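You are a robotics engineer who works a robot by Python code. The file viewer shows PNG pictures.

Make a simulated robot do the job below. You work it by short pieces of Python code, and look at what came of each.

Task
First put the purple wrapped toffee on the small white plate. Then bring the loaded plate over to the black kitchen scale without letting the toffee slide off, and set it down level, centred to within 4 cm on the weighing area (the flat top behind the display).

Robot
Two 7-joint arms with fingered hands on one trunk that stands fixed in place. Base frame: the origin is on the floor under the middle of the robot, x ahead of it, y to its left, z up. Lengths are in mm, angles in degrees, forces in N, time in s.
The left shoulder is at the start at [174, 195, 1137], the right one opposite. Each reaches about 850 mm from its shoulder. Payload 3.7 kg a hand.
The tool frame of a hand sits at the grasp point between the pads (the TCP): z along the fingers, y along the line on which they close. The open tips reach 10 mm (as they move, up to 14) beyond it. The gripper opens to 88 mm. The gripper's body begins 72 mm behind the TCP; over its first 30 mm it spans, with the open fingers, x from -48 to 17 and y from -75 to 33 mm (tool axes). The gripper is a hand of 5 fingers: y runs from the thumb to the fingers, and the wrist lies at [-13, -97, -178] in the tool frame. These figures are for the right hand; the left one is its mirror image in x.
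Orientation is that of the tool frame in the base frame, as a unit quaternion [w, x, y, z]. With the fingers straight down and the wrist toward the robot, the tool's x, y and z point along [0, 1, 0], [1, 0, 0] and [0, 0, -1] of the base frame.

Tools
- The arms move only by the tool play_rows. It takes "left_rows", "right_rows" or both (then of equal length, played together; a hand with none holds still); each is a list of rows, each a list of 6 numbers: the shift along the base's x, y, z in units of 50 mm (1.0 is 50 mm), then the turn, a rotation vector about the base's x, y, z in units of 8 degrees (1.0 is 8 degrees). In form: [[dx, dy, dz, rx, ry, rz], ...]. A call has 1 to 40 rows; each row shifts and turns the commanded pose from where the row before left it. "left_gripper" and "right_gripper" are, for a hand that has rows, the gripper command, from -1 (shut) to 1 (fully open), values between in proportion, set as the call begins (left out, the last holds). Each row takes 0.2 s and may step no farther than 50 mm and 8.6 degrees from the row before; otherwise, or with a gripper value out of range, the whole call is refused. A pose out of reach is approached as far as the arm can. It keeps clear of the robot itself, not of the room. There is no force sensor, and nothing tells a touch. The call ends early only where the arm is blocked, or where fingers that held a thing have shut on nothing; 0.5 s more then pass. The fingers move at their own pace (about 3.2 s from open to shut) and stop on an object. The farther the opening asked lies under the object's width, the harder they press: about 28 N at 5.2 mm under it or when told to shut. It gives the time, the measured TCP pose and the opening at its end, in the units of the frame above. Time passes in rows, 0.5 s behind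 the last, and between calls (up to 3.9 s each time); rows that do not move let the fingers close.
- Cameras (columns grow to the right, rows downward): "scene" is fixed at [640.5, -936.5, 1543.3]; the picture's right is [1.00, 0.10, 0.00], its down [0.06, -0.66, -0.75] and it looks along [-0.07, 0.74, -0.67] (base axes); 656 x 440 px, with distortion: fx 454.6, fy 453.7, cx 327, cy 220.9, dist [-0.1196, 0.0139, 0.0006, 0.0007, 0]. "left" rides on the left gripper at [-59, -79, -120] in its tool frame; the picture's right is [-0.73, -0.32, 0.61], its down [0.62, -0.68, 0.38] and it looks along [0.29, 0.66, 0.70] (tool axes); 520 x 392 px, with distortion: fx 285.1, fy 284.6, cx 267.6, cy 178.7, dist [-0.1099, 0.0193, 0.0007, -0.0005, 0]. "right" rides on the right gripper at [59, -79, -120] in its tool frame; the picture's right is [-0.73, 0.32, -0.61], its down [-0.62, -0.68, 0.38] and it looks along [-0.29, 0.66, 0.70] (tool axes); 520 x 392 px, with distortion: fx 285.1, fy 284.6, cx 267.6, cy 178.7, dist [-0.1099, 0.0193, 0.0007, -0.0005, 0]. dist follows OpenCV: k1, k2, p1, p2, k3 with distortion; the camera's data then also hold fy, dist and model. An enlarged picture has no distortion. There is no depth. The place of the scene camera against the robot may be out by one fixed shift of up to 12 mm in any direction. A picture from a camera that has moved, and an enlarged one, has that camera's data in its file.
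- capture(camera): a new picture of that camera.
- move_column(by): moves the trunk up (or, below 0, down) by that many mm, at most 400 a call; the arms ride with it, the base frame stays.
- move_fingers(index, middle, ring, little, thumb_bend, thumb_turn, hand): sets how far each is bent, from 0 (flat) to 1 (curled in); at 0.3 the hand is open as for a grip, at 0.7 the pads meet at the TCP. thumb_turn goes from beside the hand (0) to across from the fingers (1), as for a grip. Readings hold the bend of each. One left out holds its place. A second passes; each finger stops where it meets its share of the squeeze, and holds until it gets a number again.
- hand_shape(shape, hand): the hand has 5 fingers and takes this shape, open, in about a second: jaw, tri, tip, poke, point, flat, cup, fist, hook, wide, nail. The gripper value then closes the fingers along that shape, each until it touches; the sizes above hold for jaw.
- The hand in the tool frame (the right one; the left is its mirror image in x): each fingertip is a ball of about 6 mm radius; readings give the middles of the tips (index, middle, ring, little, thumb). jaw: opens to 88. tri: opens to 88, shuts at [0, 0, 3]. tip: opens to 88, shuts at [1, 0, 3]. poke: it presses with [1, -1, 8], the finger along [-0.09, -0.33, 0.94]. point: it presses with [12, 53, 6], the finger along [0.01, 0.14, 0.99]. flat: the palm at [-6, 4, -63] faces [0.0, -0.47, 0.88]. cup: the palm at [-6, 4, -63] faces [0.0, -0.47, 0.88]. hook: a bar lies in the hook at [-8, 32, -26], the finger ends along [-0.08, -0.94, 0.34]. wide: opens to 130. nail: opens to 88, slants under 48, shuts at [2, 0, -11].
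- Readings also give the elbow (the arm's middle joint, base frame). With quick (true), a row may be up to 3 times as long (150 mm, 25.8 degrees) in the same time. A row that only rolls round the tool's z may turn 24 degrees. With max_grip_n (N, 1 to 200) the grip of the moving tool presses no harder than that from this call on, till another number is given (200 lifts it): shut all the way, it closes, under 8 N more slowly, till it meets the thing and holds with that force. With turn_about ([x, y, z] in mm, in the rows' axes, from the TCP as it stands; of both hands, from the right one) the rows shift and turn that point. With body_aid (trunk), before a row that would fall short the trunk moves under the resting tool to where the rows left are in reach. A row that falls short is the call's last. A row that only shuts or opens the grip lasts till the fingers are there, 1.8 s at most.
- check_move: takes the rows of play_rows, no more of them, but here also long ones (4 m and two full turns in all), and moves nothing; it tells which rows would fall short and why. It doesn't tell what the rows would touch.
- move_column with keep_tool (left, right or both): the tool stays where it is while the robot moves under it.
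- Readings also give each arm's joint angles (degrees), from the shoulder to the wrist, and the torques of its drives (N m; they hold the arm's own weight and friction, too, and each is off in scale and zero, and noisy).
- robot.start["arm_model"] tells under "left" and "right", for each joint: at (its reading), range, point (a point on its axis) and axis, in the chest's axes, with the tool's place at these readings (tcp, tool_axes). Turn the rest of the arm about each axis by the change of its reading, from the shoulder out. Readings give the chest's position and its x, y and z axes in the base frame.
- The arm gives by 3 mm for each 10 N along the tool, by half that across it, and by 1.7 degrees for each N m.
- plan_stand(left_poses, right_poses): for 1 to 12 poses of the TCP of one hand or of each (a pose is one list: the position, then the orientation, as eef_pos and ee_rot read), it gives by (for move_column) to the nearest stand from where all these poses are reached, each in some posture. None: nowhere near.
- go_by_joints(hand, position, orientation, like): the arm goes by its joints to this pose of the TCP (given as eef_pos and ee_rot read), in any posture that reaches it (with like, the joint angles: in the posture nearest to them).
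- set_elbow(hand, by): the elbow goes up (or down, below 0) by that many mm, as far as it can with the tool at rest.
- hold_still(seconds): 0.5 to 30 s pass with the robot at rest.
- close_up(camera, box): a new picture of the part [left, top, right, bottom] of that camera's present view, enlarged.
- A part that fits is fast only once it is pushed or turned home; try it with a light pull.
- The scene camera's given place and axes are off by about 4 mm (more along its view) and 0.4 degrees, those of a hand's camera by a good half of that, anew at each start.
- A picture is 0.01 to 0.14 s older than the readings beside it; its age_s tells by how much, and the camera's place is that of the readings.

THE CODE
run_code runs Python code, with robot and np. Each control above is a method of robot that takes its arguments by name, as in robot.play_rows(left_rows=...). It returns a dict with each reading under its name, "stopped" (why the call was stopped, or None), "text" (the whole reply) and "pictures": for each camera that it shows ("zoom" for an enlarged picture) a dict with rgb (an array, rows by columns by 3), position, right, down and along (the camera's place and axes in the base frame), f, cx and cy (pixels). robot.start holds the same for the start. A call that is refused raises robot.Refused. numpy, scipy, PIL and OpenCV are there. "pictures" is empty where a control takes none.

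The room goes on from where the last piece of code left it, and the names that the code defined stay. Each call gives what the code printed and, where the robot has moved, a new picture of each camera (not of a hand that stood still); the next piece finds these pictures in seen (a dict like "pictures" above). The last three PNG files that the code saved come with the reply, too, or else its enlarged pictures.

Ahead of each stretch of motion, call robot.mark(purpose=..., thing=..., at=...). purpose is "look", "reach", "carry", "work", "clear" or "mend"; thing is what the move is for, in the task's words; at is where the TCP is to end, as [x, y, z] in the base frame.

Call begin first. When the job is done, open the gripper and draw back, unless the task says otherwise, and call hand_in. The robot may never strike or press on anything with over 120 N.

Request:
begin()

```text
The code runs in /workdir/runs/start0.
time_s: 0.0
left_eef_pos: [619.0, -32.8, 1164.4]
left_ee_rot: [0.0, 0.707, 0.707, 0.0]
left_gripper_width: 87.6
left_shape: jaw
left_bend: [0.3, 0.3, 0.3, 0.3, 0.3, 0.97]
left_fingertips: [[-5.2, 49.1, 1.5], [9.1, 49.9, 2.9], [22.5, 50.3, 0.4], [36.0, 48.1, -16.7], [-0.1, -50.0, 0.9]]
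left_joint angles: [119.6, 12.5, -58.7, 100.0, 59.9, -115.2, 71.7]
left_joint torques: [16.67, -0.08, 6.98, 0.63, -0.33, 0.21, -0.02]
left_elbow: [502.4, 242.2, 1179.4]
right_eef_pos: [358.2, -478.7, 1161.3]
right_ee_rot: [0.0, 0.707, 0.707, 0.0]
right_gripper_width: 87.9
right_shape: jaw
right_bend: [0.3, 0.3, 0.3, 0.3, 0.3, 0.97]
right_fingertips: [[4.7, 48.9, 1.8], [-9.1, 50.1, 3.5], [-23.5, 49.6, 0.2], [-36.6, 48.0, -15.9], [-0.1, -50.1, 0.8]]
right_joint angles: [79.4, 146.7, -45.9, 120.8, -44.1, 56.6, 163.7]
right_joint torques: [-3.54, 6.6, 5.49, -3.55, 0.11, -0.57, 0.0]
right_elbow: [-32.6, -396.8, 1306.2]
trunk travel left (down, up): [-160.0, 256.0]
chest position: [155.8, -0.6, 1145.2]
chest axes: [[0.9078, 0.0, -0.4195], [0.0, 1.0, 0.0], [0.4195, 0.0, 0.9078]]
at 0 s; pictures: scene, right, left
```

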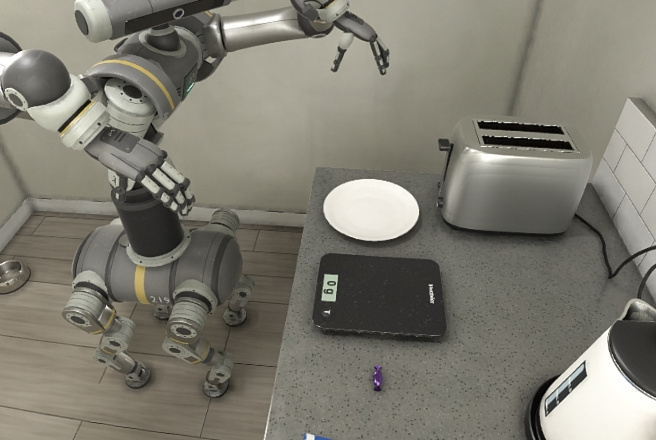

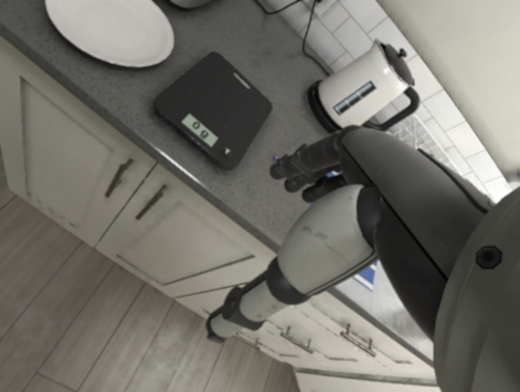

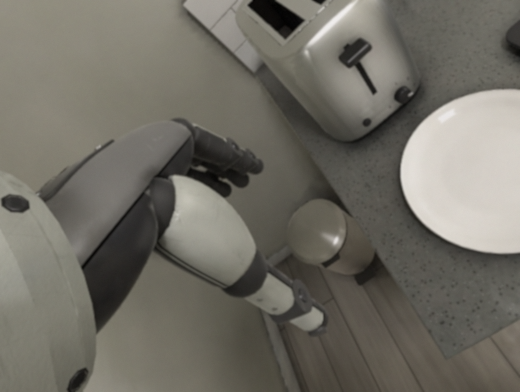

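```python
import cv2, json
from PIL import Image
S=robot.start
print(S.keys())
print(json.dumps(S['arm_model']))
for k,p in S['pictures'].items():
    print(k,{a:b for a,b in p.items() if a!='rgb'})
z1=robot.close_up(camera='scene',box=[310,160,440,255])['pictures']['zoom']
z2=robot.close_up(camera='scene',box=[345,355,415,402])['pictures']['zoom']
z3=robot.close_up(camera='scene',box=[295,240,465,355])['pictures']['zoom']
print({a:b for a,b in z1.items() if a!='rgb'}, z1['rgb'].shape)
```

```text
dict_keys(['stopped', 'text', 'time_s', 'left_eef_pos', 'left_ee_rot', 'left_gripper_width', 'left_shape', 'left_bend', 'left_fingertips', 'left_joint angles', 'left_joint torques', 'left_elbow', 'right_eef_pos', 'right_ee_rot', 'right_gripper_width', 'right_shape', 'right_bend', 'right_fingertips', 'right_joint angles', 'right_joint torques', 'right_elbow', 'trunk travel left (down, up)', 'chest position', 'chest axes', 'pictures', 'arm_model'])
{"left": {"at": [119.57, 12.54, -58.73, 99.98, 59.91, -115.17, 71.71], "range": [[-66.0, 170.0], [-23.0, 147.0], [-147.0, 147.0], [2.0, 144.0], [-164.0, 164.0], [-115.0, 115.0], [-172.0, 172.0]], "point": [[20.0, 125.0, 0.0], [20.0, 195.0, 0.0], [104.8, 216.7, 48.1], [299.7, 242.2, 176.6], [300.7, 159.8, 238.0], [250.4, -19.7, 332.3], [298.9, -19.7, 306.3]], "axis": [[0.0, -1.0, 0.0], [-0.4935, 0.0, 0.8697], [-0.849, -0.2171, -0.4817], [0.5198, -0.5066, -0.6878], [0.2405, 0.8594, -0.4513], [-0.4486, -0.3139, -0.8368], [-0.8813, -0.0001, 0.4725]], "slides": [false, false, false, false, false, false, false], "tcp": [413.0, -32.3, 211.5], "tool_axes": [[-0.0001, 1.0, 0.0], [0.9078, 0.0, 0.4195], [0.4195, 0.0001, -0.9078]]}, "right": {"at": [79.38, 146.68, -45.95, 120.83, -44.12, 56.56, 163.7], "range": [[-66.0, 170.0], [-23.0, 147.0], [-147.0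, 147.0], [2.0, 144.0], [-164.0, 164.0], [-115.0, 115.0], [-172.0, 172.0]], "point": [[20.0, -125.0, 0.0], [20.0, -195.0, 0.0], [-62.0, -249.9, 15.4], [-237.8, -395.9, 69.6], [-166.1, -442.2, 126.7], [14.4, -491.1, 219.7], [62.9, -491.1, 193.8]], "axis": [[0.0, -1.0, 0.0], [-0.1842, 0.0, -0.9829], [-0.8213, -0.5494, 0.1539], [-0.243, 0.581, 0.7768], [0.8642, -0.2341, 0.4454], [0.1323, 0.9598, 0.2477], [0.8813, 0.0004, -0.4725]], "slides": [false, false, false, false, false, false, false], "tcp": [176.9, -478.5, 99.0], "tool_axes": [[-0.0003, 1.0, 0.0004], [0.9078, 0.0001, 0.4195], [0.4195, 0.0005, -0.9078]]}}
scene {'position': array([ 640.5, -936.5, 1543.3]), 'right': array([0.9953, 0.097 , 0.    ]), 'down': array([ 0.0646, -0.6626, -0.7462]), 'along': array([-0.0724,  0.7427, -0.6657]), 'f': 454.6, 'cx': 327.0, 'cy': 220.9, 'fy': 453.7, 'dist': array([-0.1196,  0.0139,  0.0006,  0.0007,  0.    ]), 'model': 'radial', 'age_s': 0.096}
right {'position': array([ 279. , -420.4, 1280.6]), 'right': array([ 0.3228, -0.7272,  0.6058]), 'down': array([-0.6819, -0.6225, -0.384 ]), 'along': array([ 0.6564, -0.2892, -0.6968]), 'f': 285.1, 'cx': 267.6, 'cy': 178.7, 'fy': 284.6, 'dist': array([-0.1099,  0.0193,  0.0007, -0.0005,  0.    ]), 'model': 'radial', 'age_s': 0.093}
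left {'position': array([ 539.7,  -89.7, 1283.9]), 'right': array([-0.323 , -0.7249, -0.6085]), 'down': array([-0.6806,  0.6246, -0.3828]), 'along': array([ 0.6576,  0.2905, -0.6951]), 'f': 285.1, 'cx': 267.6, 'cy': 178.7, 'fy': 284.6, 'dist': array([-0.1099,  0.0193,  0.0007, -0.0005,  0.    ]), 'model': 'radial', 'age_s': 0.101}
{'position': array([ 640.5, -936.5, 1543.3]), 'right': array([0.9953, 0.097 , 0.    ]), 'down': array([ 0.0646, -0.6626, -0.7462]), 'along': array([-0.0724,  0.7427, -0.6657]), 'f': 2101.1, 'cx': 103.8, 'cy': 284.7, 'age_s': 0.096} (444, 656, 3)
at 0 s; pictures: 002_zoom.png, 003_zoom.png, 004_zoom.png
```

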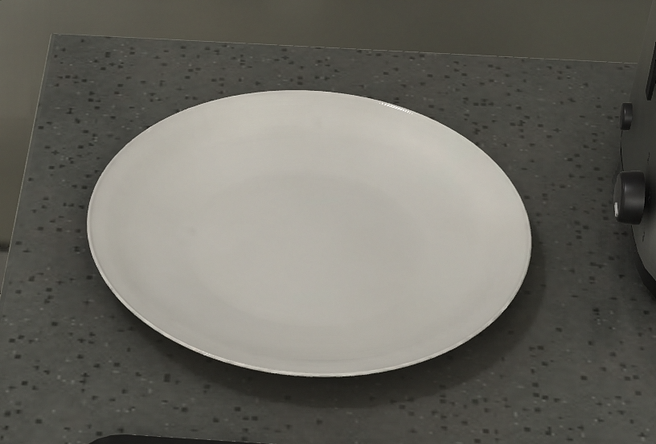

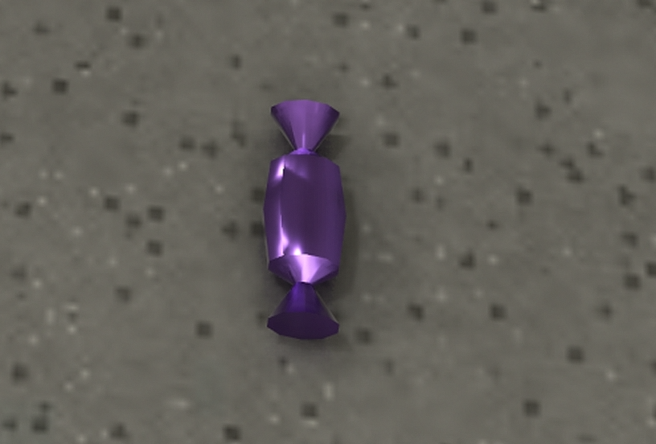

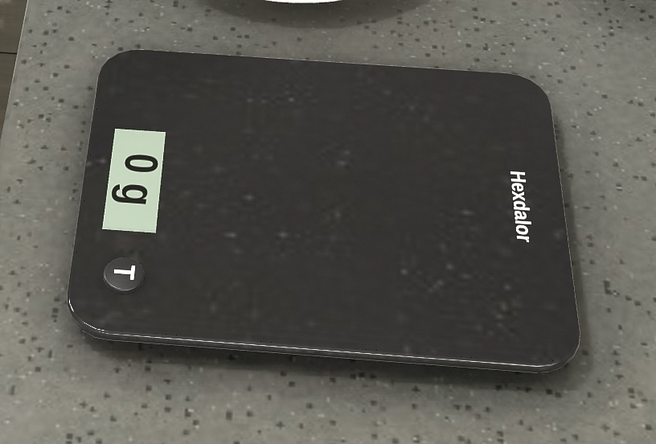

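```python
z4=robot.close_up(camera='right',box=[140,40,290,180])['pictures']['zoom']
z5=robot.close_up(camera='right',box=[30,0,190,100])['pictures']['zoom']
z6=robot.close_up(camera='left',box=[310,60,520,280])['pictures']['zoom']
for z in (z4,z5,z6): print({a:b for a,b in z.items() if a!='rgb'}, z['rgb'].shape)
```

```text
{'position': array([ 279. , -420.4, 1280.6]), 'right': array([ 0.3228, -0.7272,  0.6058]), 'down': array([-0.6819, -0.6225, -0.384 ]), 'along': array([ 0.6564, -0.2892, -0.6968]), 'f': 756.7, 'cx': 407.2, 'cy': 388.0, 'age_s': 0.093} (392, 520, 3)
{'position': array([ 279. , -420.4, 1280.6]), 'right': array([ 0.3228, -0.7272,  0.6058]), 'down': array([-0.6819, -0.6225, -0.384 ]), 'along': array([ 0.6564, -0.2892, -0.6968]), 'f': 782.1, 'cx': 736.2, 'cy': 583.8, 'age_s': 0.093} (392, 520, 3)
{'position': array([ 539.7,  -89.7, 1283.9]), 'right': array([-0.323 , -0.7249, -0.6085]), 'down': array([-0.6806,  0.6246, -0.3828]), 'along': array([ 0.6576,  0.2905, -0.6951]), 'f': 454.4, 'cx': 0.9, 'cy': 212.3, 'age_s': 0.101} (392, 520, 3)
at 0 s; pictures: 005_zoom.png, 006_zoom.png, 007_zoom.png
```

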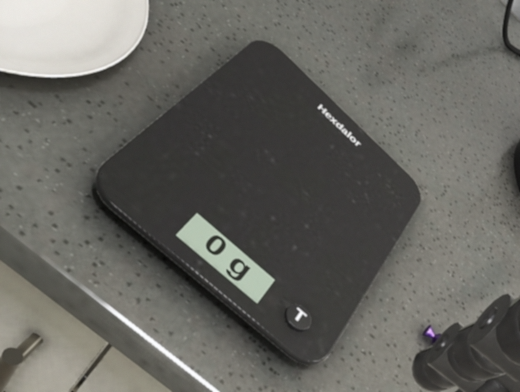

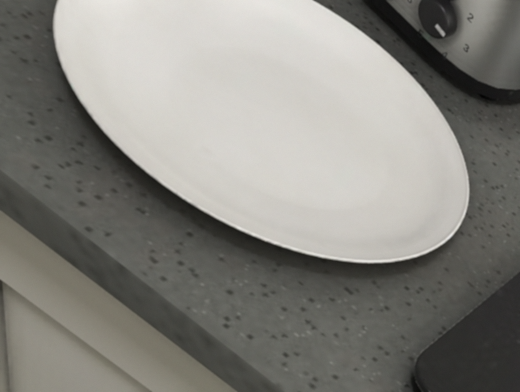

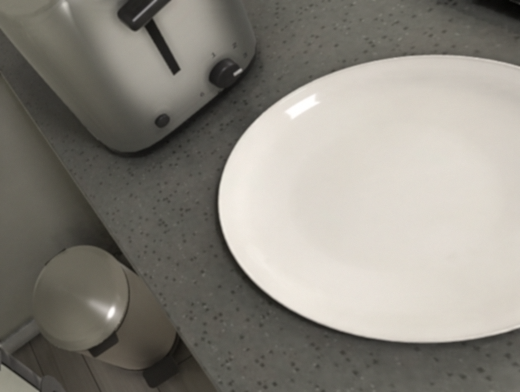

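```python
from scipy.optimize import least_squares
from scipy.spatial.transform import Rotation as Rot
def ray(p,u,v):
    if 'dist' in p and p.get('dist') is not None:
        K=np.array([[p['f'],0,p['cx']],[0,p.get('fy',p['f']),p['cy']],[0,0,1]])
        x,y=cv2.undistortPointsIter(np.array([[[u,v]]],float),K,np.array(p['dist'],float),None,None,(3,100,1e-9))[0,0]
    else:
        x=(u-p['cx'])/p['f']; y=(v-p['cy'])/p['f']
    d=x*np.array(p['right'])+y*np.array(p['down'])+np.array(p['along'])
    return np.array(p['position'],float), d/np.linalg.norm(d)
def proj(p,X):
    X=np.atleast_2d(X)-np.array(p['position'])
    c=np.stack([X@np.array(p['right']),X@np.array(p['down']),X@np.array(p['along'])],1)
    x=c[:,0]/c[:,2];y=c[:,1]/c[:,2]
    if 'dist' in p and p.get('dist') is not None:
        k1,k2,p1,p2,k3=p['dist'];r2=x*x+y*y;g=1+k1*r2+k2*r2**2
        x,y=x*g+2*p1*x*y+p2*(r2+2*x*x), y*g+p1*(r2+2*y*y)+2*p2*x*y
    return np.stack([p['f']*x+p['cx'],p.get('fy',p['f'])*y+p['cy']],1)
def tri(*obs):
    A=np.zeros((3,3));b=np.zeros(3);rs=[]
    for p,u,v in obs:
        o,d=ray(p,u,v);M=np.eye(3)-np.outer(d,d);A+=M;b+=M@o;rs.append((o,M))
    X=np.linalg.solve(A,b)
    return X.round(1),[round(float(np.linalg.norm(M@(X-o))),1) for o,M in rs]
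def onz(p,u,v,z):
    o,d=ray(p,u,v);return (o+d*(z-o[2])/d[2]).round(1)
print('disp',tri((z3,115,128.5),(z4,176.5,234)),tri((z3,165.5,131.5),(z4,197.5,212.5)),tri((z3,156.5,232.5),(z4,275,279.5)),tri((z3,103,229),(z4,257,303)))
print('T',tri((z3,124,272),(z4,299,315)))
print('H',tri((z3,518,172),(z4,319,106)),tri((z3,523,242),(z4,360,145)))
print('toffee end',tri((z2,305,106),(z4,427,331)))
sc=S['pictures']['scene'];lc=S['pictures']['left'];rc=S['pictures']['right']
print('corner',tri((z1,52,34),(lc,446,358)))
def rimpts(p,thr=150):
    g=cv2.cvtColor(p['rgb'],cv2.COLOR_RGB2GRAY)
    m=(g>thr).astype(np.uint8)
    cs,_=cv2.findContours(m,cv2.RETR_EXTERNAL,cv2.CHAIN_APPROX_NONE)
    c=max(cs,key=cv2.contourArea)[:,0,:]
    h,w=g.shape
    return c[(c[:,0]>2)&(c[:,1]>2)&(c[:,0]<w-3)&(c[:,1]<h-3)][::8].astype(float)
RP=[(z1,rimpts(z1,125)),(z5,rimpts(z5)),(z6,rimpts(z6))]
for z in (840,850,860,870,880,890):
    out=[]
    for p,pts in RP:
        P=np.array([onz(p,u,v,z) for u,v in pts])
        r=least_squares(lambda q:np.hypot(P[:,0]-q[0],P[:,1]-q[1])-q[2],[650,-100,100],loss='soft_l1')
        out.append((r.x.round(1).tolist(),round(float(np.std(r.fun)),2)))
    print(z,out)
```

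```text
disp (array([ 583.5, -394.7,  929.3]), [0.2, 0.2]) (array([ 607.4, -394.7,  929.4]), [0.1, 0.1]) (array([ 608. , -454.6,  928.4]), [0.3, 0.3]) (array([ 583.9, -454.5,  928. ]), [0.1, 0.1])
T (array([ 595.9, -479.1,  930.7]), [0.0, 0.0])
H (array([ 772.3, -404.2,  928.7]), [1.0, 1.0]) (array([ 771.5, -445.2,  929.3]), [0.8, 0.8])
toffee end (array([ 681.8, -565.9,  915.6]), [1.7, 1.7])
corner (array([527.6, -28.3, 904.4]), [3.1, 3.1])
840 [([664.8, -92.6, 114.8], 0.39), ([762.2, -146.7, 125.0], 0.58), ([699.9, -223.0, 126.0], 0.35)]
850 [([664.5, -104.6, 113.2], 0.39), ([751.2, -152.9, 122.2], 0.57), ([696.3, -220.0, 123.2], 0.35)]
860 [([664.1, -116.6, 111.5], 0.38), ([740.3, -159.1, 119.4], 0.55), ([692.7, -217.0, 120.3], 0.33)]
870 [([663.8, -128.6, 109.9], 0.38), ([729.3, -165.3, 116.5], 0.54), ([689.1, -214.0, 117.5], 0.33)]
880 [([663.5, -140.6, 108.3], 0.37), ([718.3, -171.5, 113.7], 0.52), ([685.5, -211.0, 114.6], 0.31)]
890 [([663.1, -152.6, 106.6], 0.37), ([707.4, -177.7, 110.8], 0.52), ([681.9, -208.0, 111.8], 0.31)]
at 0 s; pictures: none, as the robot has not moved
```

```python
for z in (915,920,925,930,935,940):
    out=[]
    for p,pts in RP:
        P=np.array([onz(p,u,v,z) for u,v in pts])
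        r=least_squares(lambda q:np.hypot(P[:,0]-q[0],P[:,1]-q[1])-q[2],[650,-100,100],loss='soft_l1')
        out.append((r.x.round(1).tolist(),round(float(np.std(r.fun)),2)))
    print(z,out)
def ortho(p,z,x0,x1,y0,y1,s=1.):
    xs=np.arange(x0,x1,1/s);ys=np.arange(y1,y0,-1/s)
    X,Y=np.meshgrid(xs,ys)
    uv=proj(p,np.stack([X.ravel(),Y.ravel(),np.full(X.size,z)],1)).astype(np.float32)
    return cv2.remap(p['rgb'],uv[:,0].reshape(X.shape),uv[:,1].reshape(X.shape),cv2.INTER_LINEAR)
def hp(a):
    g=cv2.cvtColor(a,cv2.COLOR_RGB2GRAY).astype(np.float32)
    return cv2.GaussianBlur(g,(0,0),2)-cv2.GaussianBlur(g,(0,0),10)
def match(pa,pb,z,x0,x1,y0,y1,m=20,s=2.):
    A=hp(ortho(pa,z,x0,x1,y0,y1,s));B=hp(ortho(pb,z,x0-m,x1+m,y0-m,y1+m,s))
    r=cv2.matchTemplate(B,A,cv2.TM_CCOEFF_NORMED)
    _,mx,_,l=cv2.minMaxLoc(r)
    return round(mx,2),l[0]/s-m,-(l[1]/s-m)
for z in (900,905,910,915):
    print(z,match(z3,z4,z,620,760,-545,-520),match(z1,z6,z,540,570,-130,-50),match(z1,z6,z,570,700,-80,-40),match(z1,z5,z,540,570,-300,-240))
for z in (905,910,915):
    print(z,'toffee',onz(z2,305,106,z+7),onz(z2,304,212,z+8),onz(z2,303,326,z+7),onz(z2,263,212,z+8),onz(z2,346,212,z+8))
print('scale',[onz(z3,u,v,929) for u,v in [(85,180),(565,220),(320,61),(320,349)]])
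print('edge',[onz(sc,u,v,908) for u,v in [(315,168),(264,438),(590,184)]])
print('toaster',[onz(sc,u,v,908) for u,v in [(443,220),(455,231),(565,236)]])
print('kettle',[onz(sc,u,v,908) for u,v in [(527,420),(555,378)]],'blue',onz(sc,304,434,908),onz(sc,330,439,908))
```

```text
915 [([662.2, -182.6, 102.6], 0.35), ([680.0, -193.3, 103.8], 0.48), ([672.8, -200.5, 104.7], 0.29)]
920 [([662.1, -188.6, 101.7], 0.35), ([674.5, -196.4, 102.3], 0.47), ([671.0, -199.0, 103.3], 0.28)]
925 [([661.9, -194.6, 100.9], 0.34), ([669.0, -199.5, 100.9], 0.47), ([669.2, -197.5, 101.9], 0.28)]
930 [([661.7, -200.6, 100.1], 0.34), ([663.5, -202.6, 99.5], 0.46), ([667.4, -196.0, 100.5], 0.28)]
935 [([661.5, -206.6, 99.3], 0.34), ([658.0, -205.7, 98.1], 0.45), ([665.6, -194.5, 99.0], 0.28)]
940 [([661.4, -212.6, 98.5], 0.34), ([652.5, -208.8, 96.7], 0.45), ([663.8, -193.0, 97.6], 0.28)]
900 (0.16, -0.5, 7.0) (0.77, -11.5, -20.0) (0.09, -8.5, 13.5) (0.95, 10.5, -6.5)
905 (0.16, 20.0, 7.0) (0.58, -15.0, -20.0) (0.06, -15.5, 19.0) (0.96, 6.0, -3.5)
910 (0.19, -18.5, 9.5) (0.12, 13.0, -16.0) (0.41, 1.5, -20.0) (0.94, 1.5, -0.0)
915 (0.21, 18.0, 13.0) (0.11, 12.0, -9.0) (0.17, 4.0, 12.0) (0.91, -3.0, 3.0)
905 toffee [ 683.1 -562.2  912. ] [ 683.1 -582.5  913. ] [ 683.3 -602.3  912. ] [ 676.3 -583.2  913. ] [ 690.2 -581.8  913. ]
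910 toffee [ 682.8 -565.1  917. ] [ 682.8 -585.3  918. ] [ 683. -605.  917.] [ 676. -586.  918.] [ 689.8 -584.6  918. ]
915 toffee [ 682.4 -568.1  922. ] [ 682.5 -588.1  923. ] [ 682.6 -607.6  922. ] [ 675.7 -588.8  923. ] [ 689.4 -587.5  923. ]
scale [array([ 572.7, -427.6,  929. ]), array([ 791.9, -429.7,  929. ]), array([ 680.2, -340.5,  929. ]), array([ 682.2, -509.6,  929. ])]
edge [array([523.8, -38.7, 908. ]), array([ 528.1, -689.4,  908. ]), array([1192. ,  -31.7,  908. ])]
toaster [array([ 815.8, -201. ,  908. ]), array([ 837.7, -233.3,  908. ]), array([1071.1, -226.5,  908. ])]
kettle [array([ 902.7, -632.8,  908. ]), array([ 961.9, -560.9,  908. ])] blue [ 582.8 -677.7  908. ] [ 619.7 -681.2  908. ]
at 0 s; pictures: none, as the robot has not moved
```

```python
h1=robot.close_up(camera='scene',box=[300,0,420,85])['pictures']['zoom']
h2=robot.close_up(camera='scene',box=[80,115,215,225])['pictures']['zoom']
h3=robot.close_up(camera='left',box=[130,100,350,350])['pictures']['zoom']
def Rq(q): return Rot.from_quat([q[1],q[2],q[3],q[0]])
def qR(R):
    q=R.as_quat();return [float(q[3]),float(q[0]),float(q[1]),float(q[2])]
def rimpose(c,hand,a,pitch,r,z,dyaw=0):
    s=1 if hand=='left' else -1
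    a_=np.radians(a);p=np.radians(pitch)
    out=np.array([-np.sin(a_),s*np.cos(a_),0])
    b=np.radians(a+dyaw);o2=np.array([-np.sin(b),s*np.cos(b),0])
    zt=-o2*np.cos(p)+np.array([0,0,-np.sin(p)])
    yt=o2*np.sin(p)+np.array([0,0,-np.cos(p)])
    R=Rot.from_matrix(np.stack([np.cross(yt,zt),yt,zt],1))
    return np.array([c[0],c[1],z])+r*out,R
def P7(p,R): return [float(x) for x in p]+qR(R)
for a in (0,15,25,35):
  for pitch in (25,40):
    L=[P7(*rimpose(c,'left',a,pitch,92,z)) for c,z in (((663,-200),922),((700,-425),965),((700,-425),941))]
    Rr=[P7(*rimpose(c,'right',a,pitch,92,z)) for c,z in (((663,-200),922),((700,-425),965),((700,-425),941))]
    print(a,pitch,robot.plan_stand(left_poses=L,right_poses=Rr)['text'])
```

```text
0 25 by: None
0 40 by: None
15 25 by: -100.0
15 40 by: None
25 25 by: -100.0
25 40 by: None
35 25 by: None
35 40 by: None
at 0 s; pictures: scene, 008_zoom.png, 009_zoom.png, 010_zoom.png
```

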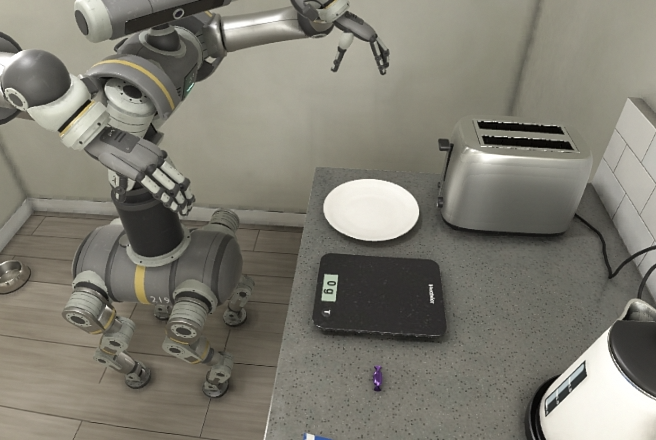

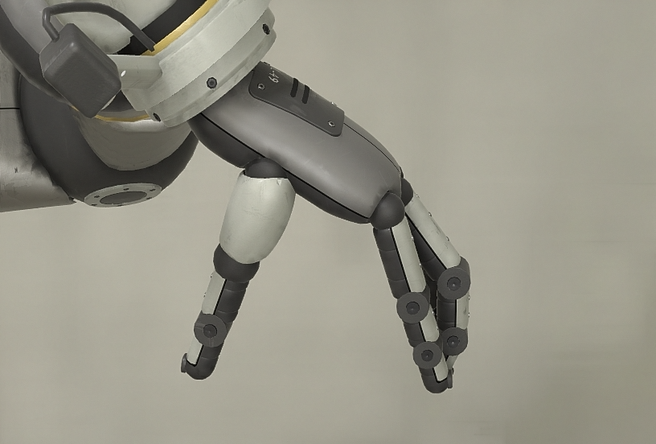

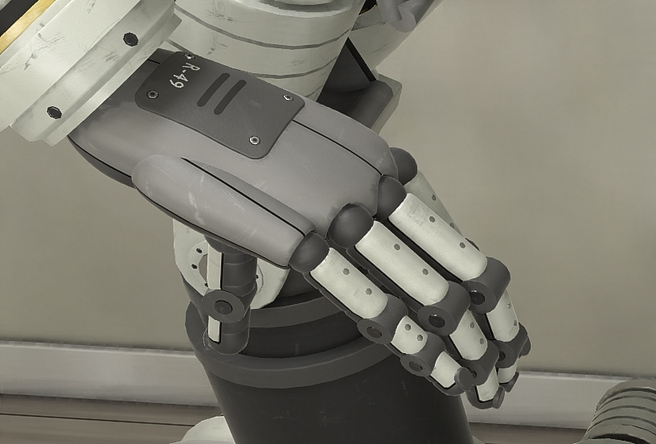

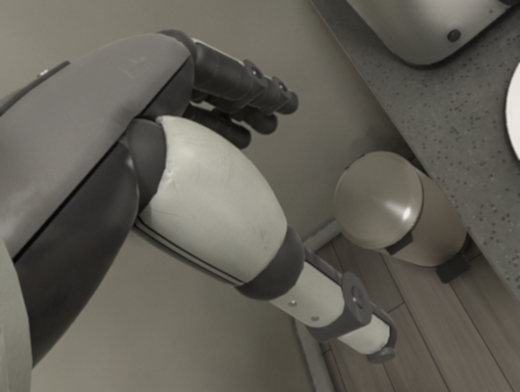

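```python
def ony(p,u,v,y):
    o,d=ray(p,u,v);return o+d*(y-o[1])/d[1]
pL=np.array(S['left_eef_pos']);RL=Rq(S['left_ee_rot'])
for n,u,v,x in [('MCP',388,211,-14),('PIP',413,307,-17),('DIP',428,355,-13),('tip',433,380,-5),('mPIP',453,284,1),('mDIP',454,343,2),('CMC',262,175,-5),('tMCP',235,262,-3),('tIP',208,331,-9),('ttip',198,367,0),('tnail',184,364,0)]:
    print(n,RL.inv().apply(ony(h1,u,v,pL[1]+x)-pL).round(1))
print(proj(h1,pL+RL.apply(S['left_fingertips'])).round(1))
pR=np.array(S['right_eef_pos']);RR=Rq(S['right_ee_rot'])
uv=proj(h2,pR+RR.apply(S['right_fingertips']));print(uv.round(1))
h4=robot.close_up(camera='scene',box=[362,45,402,80])['pictures']['zoom']
h5=robot.close_up(camera='scene',box=[160,180,205,220])['pictures']['zoom']
def draw(p,X,name,r=3):
    im=p['rgb'].copy()
    for u,v in proj(p,X): cv2.circle(im,(int(round(u)),int(round(v))),r,(255,0,0),1)
    Image.fromarray(im).save(name)
draw(h4,pL+RL.apply(S['left_fingertips']),'a.png');draw(h5,pR+RR.apply(S['right_fingertips']),'b.png')
for a in (20,30,40,50,60):
  for pitch in (25,35,45):
    L=[P7(*rimpose(c,'left',a,pitch,92,z)) for c,z in (((663,-200),922),((697,-422),960),((697,-422),941))]
    Rr=[P7(*rimpose(c,'right',a,pitch,92,z)) for c,z in (((663,-200),922),((697,-422),960),((697,-422),941))]
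    print(a,pitch,robot.plan_stand(left_poses=L)['text'],robot.plan_stand(right_poses=Rr)['text'])
```

```text
MCP [-14.   24.3 -65.4]
PIP [-17.   36.9 -28.7]
DIP [-13.   44.6  -7.5]
tip [-5.  47.7  6.5]
mPIP [  1.   52.7 -31.7]
mDIP [ 2.  55.3 -6.8]
CMC [ -5.  -26.4 -74.5]
tMCP [ -3.  -36.5 -38.9]
tIP [ -9.  -46.7 -12.3]
ttip [  0.  -51.4   7.1]
tnail [  0.  -57.4   6. ]
[[437.2 368.6]
 [439.  358. ]
 [440.5 339.5]
 [438.8 287.1]
 [201.5 352.8]]
[[510.4 327.7]
 [502.  356.4]
 [484.7 375.6]
 [456.2 363.3]
 [233.3 317. ]]
20 25 by: -100.0 by: -100.0
20 35 by: None by: -100.0
20 45 by: None by: -100.0
30 25 by: -100.0 by: -100.0
30 35 by: None by: -100.0
30 45 by: None by: -100.0
40 25 by: None by: -100.0
40 35 by: None by: -100.0
40 45 by: None by: -100.0
50 25 by: None by: 0.0
50 35 by: None by: 0.0
50 45 by: None by: 0.0
60 25 by: None by: 0.0
60 35 by: None by: 0.0
60 45 by: None by: 0.0
at 0 s; pictures: scene, a.png, b.png
```

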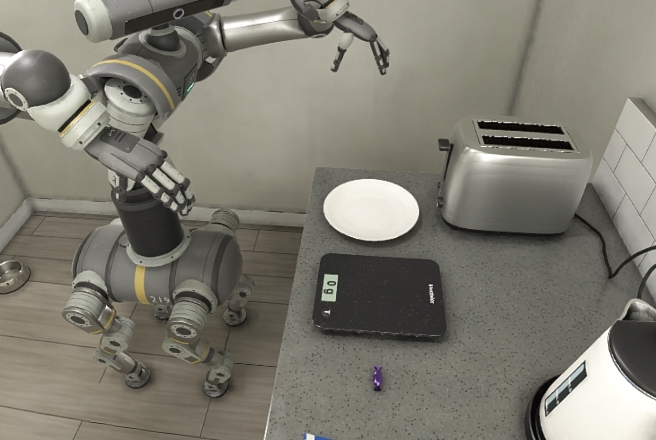

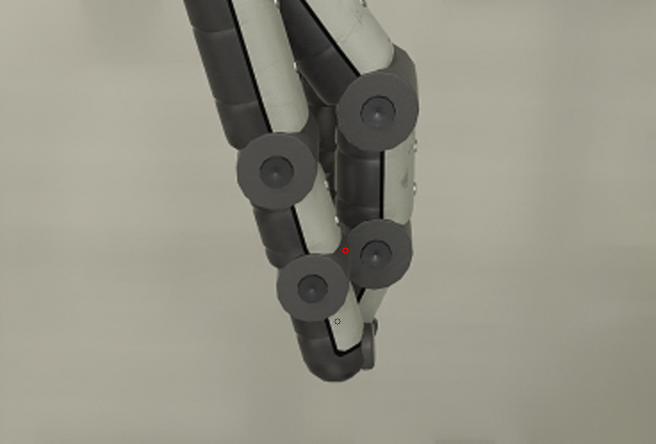

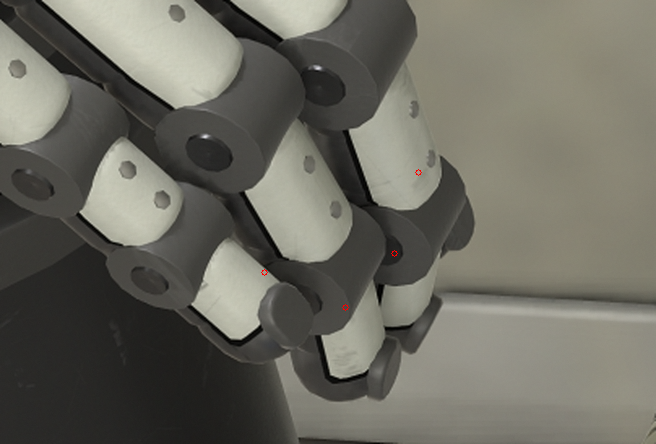

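```python
AM=S['arm_model']
def fk(hand,q,ch=None):
    m=AM[hand];ch=ch or CH
    R=np.eye(3);t=np.zeros(3);pts=[]
    for i in range(7):
        p=np.array(m['point'][i]);a=np.array(m['axis'][i]);a=a/np.linalg.norm(a)
        pts.append(R@p+t)
        Ri=Rot.from_rotvec(a*np.radians(q[i]-m['at'][i])).as_matrix()
        t=t+R@(p-Ri@p);R=R@Ri
    cp,ca=ch;C=np.array(ca).T
    return cp+C@(R@np.array(m['tcp'])+t),Rot.from_matrix(C@R@np.array(m['tool_axes']).T),[cp+C@p for p in pts]
CH=(np.array(S['chest position']),np.array(S['chest axes']))
print(fk('left',S['left_joint angles'])[0],qR(fk('left',S['left_joint angles'])[1]))
def ik(hand,p,R,q0,ch=None,w=0.02):
    rg=np.array(AM[hand]['range']);q0=np.clip(q0,rg[:,0]+.5,rg[:,1]-.5)
    def f(q):
        P,Q,_=fk(hand,q,ch);return np.r_[P-p,200*(Q*R.inv()).as_rotvec(),w*(q-q0)]
    r=least_squares(f,q0,bounds=(rg[:,0],rg[:,1]),max_nfev=60)
    return r.x,np.linalg.norm(r.fun[:6])
def rows_between(p0,R0,p1,R1,n=None,step=45,rstep=8):
    d=np.array(p1,float)-np.array(p0,float);rv=np.degrees((R1*R0.inv()).as_rotvec())
    n=n or max(1,int(np.ceil(max(np.linalg.norm(d)/step,np.linalg.norm(rv)/rstep))))
    return [list(map(float,np.r_[d/n/50,rv/n/8]))]*n
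print(robot.check_move(right_rows=rows_between(pR,RR,[684,-582,925],RR))['text'])
for a in (10,25,40,55):
  for pitch in (20,25,35):
    p1,R1=rimpose((663,-200),'left',a,pitch,92,922);p2,R2=rimpose((697,-422),'left',a,pitch,92,945)
    wr=p2+R2.apply([13,-97,-178])
    print(a,pitch,np.linalg.norm(wr-[174,195,1137]).round(),robot.check_move(left_rows=rows_between(pL,RL,p1,R1)+rows_between(p1,R1,p2,R2))['text'])
```

```text
[ 619.1830049   -33.1374432  1164.32806983] [0.0002188858567261843, 0.7073675106564982, 0.7068458366402764, 0.0003466711961391973]
every row is in reach
right fingertips at the last pose, as now bent (base frame): [[733.0, -576.0, 923.0], [734.0, -590.0, 922.0], [734.0, -604.0, 925.0], [732.0, -617.0, 941.0], [634.0, -581.0, 924.0]]
10 20 617.0 every row is in reach
left fingertips at the last pose, as now bent (base frame): [[684.0, -315.0, 897.0], [671.0, -318.0, 896.0], [656.0, -318.0, 897.0], [641.0, -306.0, 904.0], [685.0, -349.0, 990.0]]
10 25 627.0 every row is in reach
left fingertips at the last pose, as now bent (base frame): [[684.0, -311.0, 899.0], [670.0, -314.0, 897.0], [656.0, -314.0, 898.0], [641.0, -303.0, 907.0], [686.0, -353.0, 989.0]]
10 35 650.0 left hand would fall short: row 20 (row 20: joint 2 at its end (1 is at the shoulder); short by 30.0 mm and 0.0 degrees; the last pose is in reach with the trunk moved by -150.0 mm; with body_aid the robot looks for a place from which the rows are in reach)
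left fingertips at the last pose, as now bent (base frame): [[682.0, -304.0, 903.0], [668.0, -307.0, 902.0], [654.0, -307.0, 904.0], [639.0, -298.0, 914.0], [687.0, -360.0, 985.0]]
25 20 591.0 left hand would fall short: row 22 (row 22: joint 2, 7 at its end (1 is at the shoulder); short by 34.0 mm and 0.0 degrees; another posture of the arm reaches the last pose; with body_aid the robot looks for a place from which the rows are in reach)
left fingertips at the last pose, as now bent (base frame): [[657.0, -322.0, 897.0], [644.0, -328.0, 896.0], [630.0, -332.0, 897.0], [613.0, -324.0, 904.0], [666.0, -354.0, 990.0]]
25 25 603.0 left hand would fall short: row 21, 22 (row 21: joint 2, 7 at its end (1 is at the shoulder); short by 11.0 mm and 0.0 degrees; another posture of the arm reaches the last pose; with body_aid the robot looks for a place from which the rows are in reach)
left fingertips at the last pose, as now bent (base frame): [[655.0, -318.0, 898.0], [643.0, -325.0, 897.0], [629.0, -328.0, 898.0], [611.0, -321.0, 907.0], [668.0, -357.0, 988.0]]
25 35 631.0 left hand would fall short: row 21, 22 (row 21: joint 2, 7 at its end (1 is at the shoulder); short by 39.0 mm and 0.0 degrees; the last pose is in reach with the trunk moved by -150.0 mm; with body_aid the robot looks for a place from which the rows are in reach)
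left fingertips at the last pose, as now bent (base frame): [[652.0, -311.0, 902.0], [639.0, -318.0, 901.0], [625.0, -321.0, 903.0], [609.0, -316.0, 913.0], [671.0, -364.0, 984.0]]
40 20 584.0 left hand would fall short: row 20, 21, 22, 23, 24 (row 20: the arm would meet the robot's body; short by 13.0 mm and 0.0 degrees; another posture of the arm reaches the last pose; with body_aid the robot looks for a place from which the rows are in reach)
left fingertips at the last pose, as now bent (base frame): [[634.0, -337.0, 897.0], [623.0, -346.0, 896.0], [611.0, -353.0, 897.0], [591.0, -350.0, 904.0], [651.0, -365.0, 990.0]]
40 25 597.0 left hand would fall short: row 20, 21, 22, 23, 24 (row 20: the arm would meet the robot's body; short by 23.0 mm and 0.0 degrees; the last pose is in reach with the trunk moved by -50.0 mm; with body_aid the robot looks for a place from which the rows are in reach)
left fingertips at the last pose, as now bent (base frame): [[631.0, -334.0, 898.0], [621.0, -343.0, 897.0], [608.0, -350.0, 898.0], [589.0, -348.0, 907.0], [653.0, -368.0, 989.0]]
40 35 627.0 left hand would fall short: row 13, 14, 15, 16, 17, 23 (row 13: joint 6, 7 at its end (1 is at the shoulder); short by 6.0 mm and 4.0 degrees; no clear posture reaches the last pose from here; it does with the tool turned by [-11.0, -10.0, 0.0] degrees about the base axes; with body_aid the robot looks for a place from which the rows are in reach)
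left fingertips at the last pose, as now bent (base frame): [[625.0, -328.0, 902.0], [615.0, -337.0, 901.0], [602.0, -344.0, 903.0], [585.0, -343.0, 914.0], [657.0, -374.0, 984.0]]
55 20 599.0 left hand would fall short: row 14, 15, 16, 17, 18, 23, 24, 25 (row 14: joint 6, 7 at its end (1 is at the shoulder); short by 14.0 mm and 8.0 degrees; no clear posture reaches the last pose from here; it does with the tool turned by [-9.0, -7.0, -10.0] degrees about the base axes; with body_aid the robot looks for a place from which the rows are in reach)
left fingertips at the last pose, as now bent (base frame): [[612.0, -356.0, 897.0], [604.0, -368.0, 896.0], [594.0, -377.0, 897.0], [575.0, -380.0, 904.0], [636.0, -379.0, 990.0]]
55 25 611.0 left hand would fall short: row 13, 14, 15, 16, 17, 18, 19, 25 (row 13: joint 6, 7 at its end (1 is at the shoulder); short by 10.0 mm and 6.0 degrees; no clear posture reaches the last pose from here; it does with the tool turned by [-10.0, -6.0, -10.0] degrees about the base axes; with body_aid the robot looks for a place from which the rows are in reach)
left fingertips at the last pose, as now bent (base frame): [[609.0, -353.0, 898.0], [601.0, -365.0, 897.0], [591.0, -375.0, 898.0], [572.0, -378.0, 907.0], [639.0, -381.0, 988.0]]
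55 35 639.0 left hand would fall short: row 12, 13, 14, 15, 16, 17, 18, 19, 24, 25 (row 12: joint 6, 7 at its end (1 is at the shoulder); short by 6.0 mm and 4.0 degrees; no clear posture reaches the last pose from here; it does with the tool turned by [-22.0, -10.0, -17.0] degrees about the base axes; with body_aid the robot looks for a place from which the rows are in reach)
left fingertips at the last pose, as now bent (base frame): [[602.0, -349.0, 902.0], [595.0, -361.0, 901.0], [585.0, -371.0, 903.0], [567.0, -374.0, 913.0], [646.0, -385.0, 984.0]]
at 0 s; pictures: scene
```

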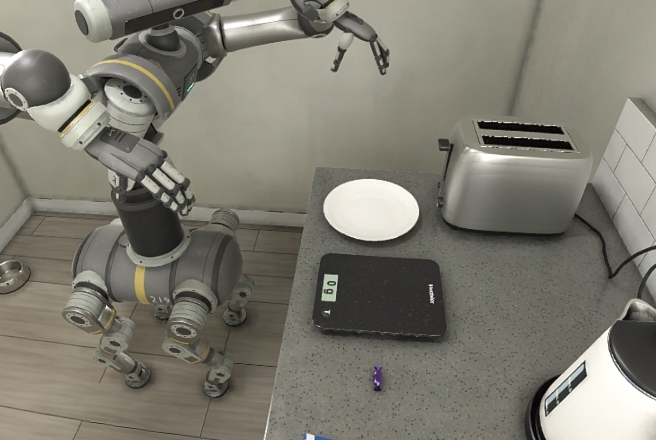

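```python
import re,time
t0=time.time()
def probe(w,R):
    p=np.array(w)-R.apply([-13,-97,-178])
    t=robot.check_move(right_rows=rows_between(pR,RR,p,R,n=1))['text']
    m=re.search(r'trunk moved by (-?[\d.]+)',t)
    return m.group(1) if m else ('ok' if 'every row' in t or 'another posture' in t else 'no')
Rf=Rot.from_euler('y',-40,degrees=True)*RR
for z in (1100,700):
    xs=range(800,981,15) if z==1100 else range(640,921,20)
    print(z,[(x,probe([x,-250,z],Rf)) for x in xs],time.time()-t0)
```

```text
1100 [(800, 'ok'), (815, 'ok'), (830, '-100.0'), (845, '-150.0'), (860, '-150.0'), (875, '-100.0'), (890, '-100.0'), (905, '-150.0'), (920, 'no'), (935, 'no'), (950, 'no'), (965, 'no'), (980, 'no')] 6.386211395263672
700 [(640, 'ok'), (660, '-50.0'), (680, '-100.0'), (700, '-100.0'), (720, '-100.0'), (740, '-100.0'), (760, '-150.0'), (780, '-150.0'), (800, '-150.0'), (820, '-150.0'), (840, '-150.0'), (860, 'no'), (880, 'no'), (900, 'no'), (920, 'no')] 13.261168956756592
at 0 s; pictures: scene
```

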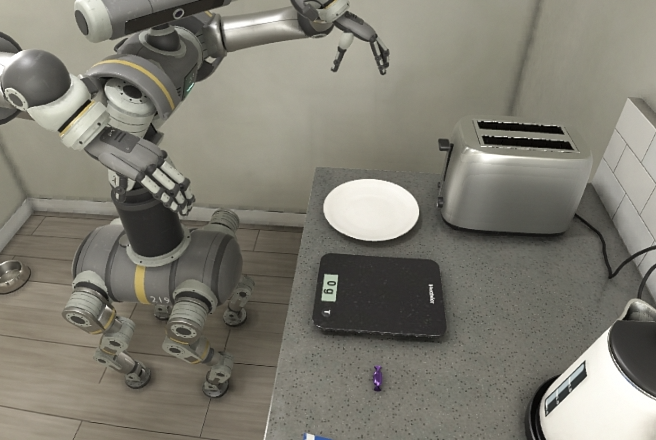

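```python
t0=time.time()
WP=(((663,-200),922),((700,-425),965),((700,-425),941))
for aL,aR in ((-10,25),(0,25),(10,25),(0,35),(0,15)):
  for pl,pr in ((25,30),(30,35),(35,35)):
    L=[P7(*rimpose(c,'left',aL,pl,88,z+8)) for c,z in WP]
    Rr=[P7(*rimpose(c,'right',aR,pr,88,z+8)) for c,z in WP]
    print(aL,aR,pl,pr,robot.plan_stand(left_poses=L,right_poses=Rr)['text'])
print(robot.plan_stand(right_poses=[P7([684,-582,925],RR),P7([663,-200,930],RR),P7(*rimpose((700,-425),'right',25,30,88,950))])['text'])
print(time.time()-t0)
```

```text
-10 25 25 30 by: None
-10 25 30 35 by: None
-10 25 35 35 by: None
0 25 25 30 by: None
0 25 30 35 by: None
0 25 35 35 by: None
10 25 25 30 by: -100.0
10 25 30 35 by: None
10 25 35 35 by: None
0 35 25 30 by: None
0 35 30 35 by: None
0 35 35 35 by: None
0 15 25 30 by: None
0 15 30 35 by: None
0 15 35 35 by: None
by: -100.0
1.81978440284729
at 0 s; pictures: scene
```

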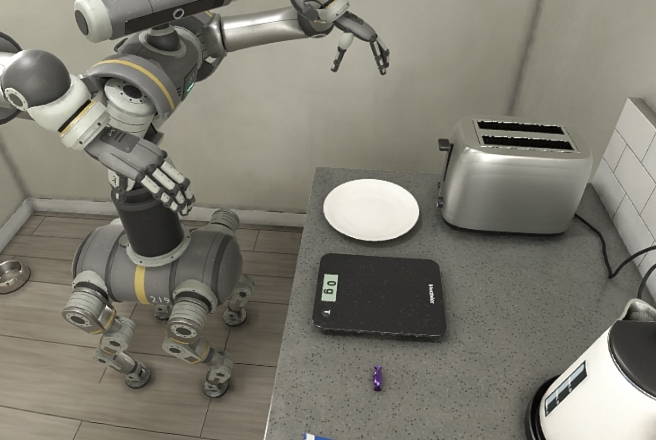

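```python
def tippose(c,hand,a,pitch,r,z,tip):
    p,R=rimpose(c,hand,a,pitch,r,z);return p-R.apply(tip),R
TL=np.array([9,50,3.]);TRs=np.array([-2,8,3.]);TRo=np.array([-2,30,6.])
for aL0,aL1 in ((-10,0),(-10,10),(0,10),(0,20)):
  for pl in (15,20,25):
    L=[P7(*tippose((663,-200),'left',aL0,pl,94,918,TL)),P7(*tippose((700,-422),'left',aL1,pl,94,955,TL)),P7(*tippose((700,-422),'left',aL1,pl,94,936,TL))]
    aR1=20-(aL1-aL0)
    Rr=[P7(*tippose((663,-200),'right',20,45,94,919,TRs)),P7(*tippose((700,-422),'right',aR1,45,94,956,TRs)),P7(*tippose((700,-422),'right',aR1,45,115,937,TRs))]
    print(aL0,aL1,pl,robot.plan_stand(left_poses=L)['text'],robot.plan_stand(right_poses=Rr)['text'],robot.plan_stand(left_poses=L,right_poses=Rr)['text'])
from scipy.spatial.transform import Slerp
def ease(n):
    t=np.arange(n+1)/n;return 0.35*t+0.65*(3*t*t-2*t**3)
def rows_of(P,Rs):
    return [list(map(float,np.r_[(P[i+1]-P[i])/50,np.degrees((Rs[i+1]*Rs[i].inv()).as_rotvec())/8])) for i in range(len(P)-1)]
from math import comb
def bez(ctrl,s):
    c=np.array(ctrl,float);k=len(c)-1
    return sum(comb(k,i)*((1-s)**(k-i)*s**i)[:,None]*c[i] for i in range(k+1))
def path(ctrl,R0,R1,n,rs=(0,1)):
    s=ease(n);P=bez(ctrl,s);rv=(R1*R0.inv()).as_rotvec()
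    u=np.clip((s-rs[0])/(rs[1]-rs[0]),0,1)
    return rows_of(P,[Rot.from_rotvec(rv*x)*R0 for x in u])
def mx(rows):
    r=np.array(rows);return (np.linalg.norm(r[:,:3],axis=1).max()*50).round(1),(np.linalg.norm(r[:,3:],axis=1).max()*8).round(1)
pLr,RLr=tippose((663,-200),'left',-5,20,170,1090,TL)
print(pLr,np.degrees((RLr*RL.inv()).magnitude()))
lr=path([pL,pLr],RL,RLr,18);rr=path([pR,[680,-582,1105]],RR,RR,18)
print(mx(lr),mx(rr))
print(robot.check_move(left_rows=lr,right_rows=rr)['text'])
p2,R2=tippose((663,-200),'right',20,45,94,919,TRs)
Rm=Rot.from_euler('z',-60,degrees=True)*RR
print(robot.check_move(right_rows=rr+rows_between([680,-582,1105],RR,[683,-582,920],RR,1)+rows_between([683,-582,920],RR,[663,-200,940],Rm,5)+rows_between([663,-200,940],Rm,p2,R2,5))['text'])
```

```text
-10 0 15 by: -100.0 by: -100.0 by: -100.0
-10 0 20 by: None by: -100.0 by: None
-10 0 25 by: None by: -100.0 by: None
-10 10 15 by: -100.0 by: -100.0 by: -100.0
-10 10 20 by: None by: -100.0 by: None
-10 10 25 by: -100.0 by: -100.0 by: -100.0
0 10 15 by: -100.0 by: -100.0 by: -100.0
0 10 20 by: None by: -100.0 by: None
0 10 25 by: -100.0 by: -100.0 by: -100.0
0 20 15 by: -100.0 by: -100.0 by: -100.0
0 20 20 by: None by: -100.0 by: None
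0 20 25 by: None by: -100.0 by: None
[ 685.53747639  -45.65888526 1138.01069147] 105.69447108747735
(np.float64(5.3), np.float64(7.8)) (np.float64(25.1), np.float64(0.0))
every row is in reach
left fingertips at the last pose, as now bent (base frame): [[692.0, -31.0, 1091.0], [678.0, -30.0, 1090.0], [664.0, -26.0, 1091.0], [653.0, -11.0, 1098.0], [684.0, -63.0, 1184.0]]
right fingertips at the last pose, as now bent (base frame): [[729.0, -577.0, 1102.0], [730.0, -591.0, 1101.0], [730.0, -605.0, 1104.0], [728.0, -618.0, 1120.0], [630.0, -582.0, 1103.0]]
right hand would fall short: row 21, 22, 23, 24, 25, 26, 27, 28, 29 (row 21: joint 2, 7 at its end (1 is at the shoulder); short by 44.0 mm and 7.0 degrees; another posture of the arm reaches the last pose; with body_aid the robot looks for a place from which the rows are in reach)
right fingertips at the last pose, as now bent (base frame): [[627.0, -318.0, 890.0], [614.0, -314.0, 889.0], [600.0, -311.0, 891.0], [584.0, -316.0, 904.0], [646.0, -251.0, 961.0]]
at 0 s; pictures: scene
```

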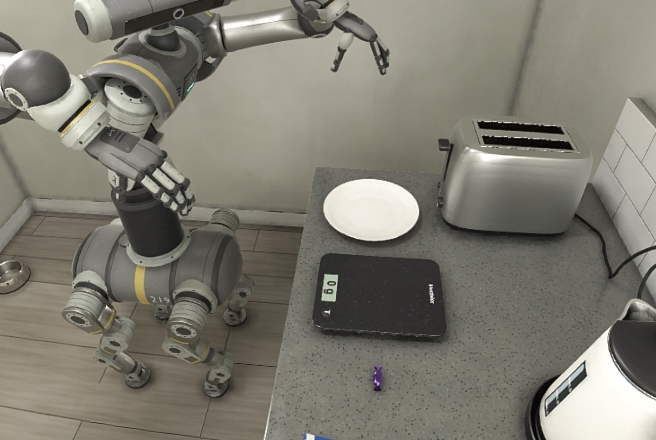

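```python
print('waist',ony(sc,130,178,0),ony(sc,120,185,-60))
def stand(w,R):
    p=np.array(w)-R.apply([-13,-97,-178]);return robot.plan_stand(right_poses=[P7(p,R)])['by']
pts=[]
for z in (1200,1000,800,600):
    lo,hi=600,1000
    for _ in range(7):
        m=(lo+hi)/2
        if stand([m,-250,z],Rf) is None: hi=m
        else: lo=m
    pts.append((lo,z));print(z,lo,stand([lo,-250,z],Rf))
pts=np.array(pts)
r=least_squares(lambda q:np.hypot(pts[:,0]-q[0],pts[:,1]-q[1])-q[2],[260,1030,640]);print(r.x,r.fun)
```

```text
waist [1.61133835e+00 1.13686838e-13 8.16027754e+02] [  6.2485902  -60.         837.55481353]
1200 834.375 -100.0
1000 859.375 -100.0
800 815.625 -100.0
600 681.25 -100.0
[ 261.98256311 1026.47539335  598.08026979] [ 0.03668442 -0.10144901  0.09282532 -0.02806073]
at 0 s; pictures: scene
```

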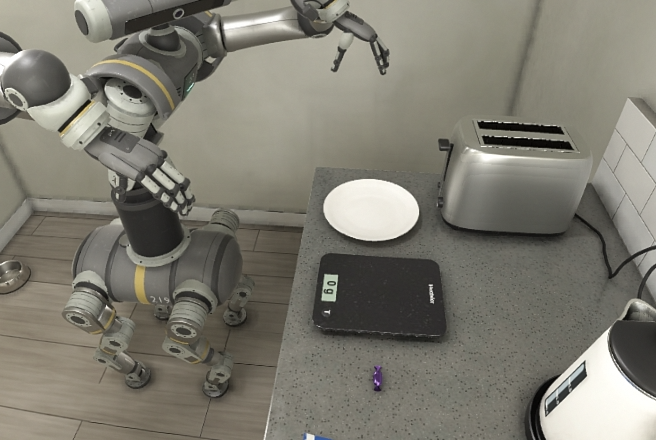

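```python
th=np.radians(42);CH2=(np.array([247,0,1042.]),np.array([[np.cos(th),0,-np.sin(th)],[0,1,0],[np.sin(th),0,np.cos(th)]]))
def margin(hand,q):
    rg=np.array(AM[hand]['range']);return np.minimum(q-rg[:,0],rg[:,1]-q)
def ikm(hand,p,R,q0,ch):
    rg=np.array(AM[hand]['range']);q0=np.clip(q0,rg[:,0]+.5,rg[:,1]-.5)
    def f(q):
        P,Q,_=fk(hand,q,ch);return np.r_[P-p,200*(Q*R.inv()).as_rotvec(),4*np.exp(-margin(hand,q)/20)]
    r=least_squares(f,q0,bounds=(rg[:,0],rg[:,1]),max_nfev=40)
    return r.x,np.linalg.norm(r.fun[:6])
rng=np.random.default_rng(0)
def sols(hand,p,R,ch,n=10):
    rg=np.array(AM[hand]['range']);out=[]
    for i in range(n):
        q0=rng.uniform(rg[:,0],rg[:,1])*0.8;q0[0]=rng.uniform(60,140);q0[1]=rng.uniform(0,60)
        q,e=ikm(hand,p,R,q0,ch)
        if e<1.5 and not any(np.abs(q-o).max()<20 for o in out): out.append(q)
    for q in out: print('   ',q.round(),'margin',margin(hand,q).min().round(),'elbow',fk(hand,q,ch)[2][3].round())
    return out
t0=time.time()
for name,hand,(p,R),ch in [('over toffee','right',(np.array([680,-582,1105.]),RR),CH),('toffee','right',(np.array([683,-582,910.]),RR),CH2),('plate','right',(np.array([663,-200,925.]),Rm),CH2),
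   ('rim0','right',tippose((663,-200),'right',20,45,94,919,TRs),CH2),('rim1','right',tippose((700,-423),'right',5,45,94,945,TRs),CH2),
   ('Lready','left',(pLr,RLr),CH),('Lrim0','left',tippose((663,-200),'left',-5,20,94,918,TL),CH2),('Lrim1','left',tippose((700,-423),'left',10,20,94,945,TL),CH2)]:
    print(name);sols(hand,p,R,ch,8)
print(time.time()-t0)
```

```text
over toffee
    [118.  69. -63.  58. -97.  80. 167.] margin 5.0 elbow [ 319. -496. 1158.]
    [107.  66. -43.  58.  73. -85. -15.] margin 30.0 elbow [ 332. -490. 1138.]
    [ 98.  58. -18.  58.  56. -94. -19.] margin 21.0 elbow [ 359. -473. 1110.]
    [122.  69. -70.  58.  86. -78. -13.] margin 37.0 elbow [ 315. -497. 1165.]
toffee
    [ 30. 125. -23.  83. -23.  32. 143.] margin 22.0 elbow [ 326. -474. 1201.]
    [145.  11.  92.  83. 114.  89.  85.] margin 25.0 elbow [ 576. -286. 1098.]
    [ 54.  94.  -6.  83.  98. -59.  -8.] margin 53.0 elbow [ 287. -527. 1055.]
    [ 44. 105. -10.  83. -67.  48. 168.] margin 4.0 elbow [ 289. -518. 1112.]
    [ 35.  89.  18.  83.  92. -64.  -8.] margin 51.0 elbow [ 291. -528. 1029.]
plate
    [ 159.   45. -108.  123.  -99.  107.  -48.] margin 8.0 elbow [ 494. -409. 1139.]
    [ 159.   45. -108.  123.   81. -107.  132.] margin 8.0 elbow [ 494. -409. 1139.]
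rim0
    [137.  77. -78. 118. -77.  97. -27.] margin 18.0 elbow [ 363. -513. 1043.]
    [138.  77. -80. 118. 103. -96. 153.] margin 19.0 elbow [ 362. -513. 1045.]
    [ 23. 116.  22. 118. 117. -73. 145.] margin 26.0 elbow [ 339. -490. 1165.]
rim1
    [ 149.   72.  -91.   65.   97. -106.   90.] margin 9.0 elbow [ 386. -503. 1066.]
    [ 152.   10.   96.   65. -109.  -97.   21.] margin 18.0 elbow [ 566. -281. 1136.]
Lready
    [129.  25. -85.  75. 122. -79. 138.] margin 34.0 elbow [ 479.  306. 1215.]
    [129.  25. -86.  75. -57.  78. -43.] margin 37.0 elbow [ 478.  307. 1218.]
Lrim0
    [137.  23. -81.  99. 107. -69. 160.] margin 12.0 elbow [ 578.  299. 1060.]
    [131.  22. -73.  99. -78.  75. -18.] margin 39.0 elbow [ 581.  293. 1032.]
Lrim1
    [ 160.  -17. -108.   61.  133.  -50.  169.] margin 3.0 elbow [ 539.   70. 1168.]
    [143. -16. -82.  61. -82.  66.  -2.] margin 7.0 elbow [ 568.   77. 1092.]
2.720432996749878
at 0 s; pictures: none, as the robot has not moved
```

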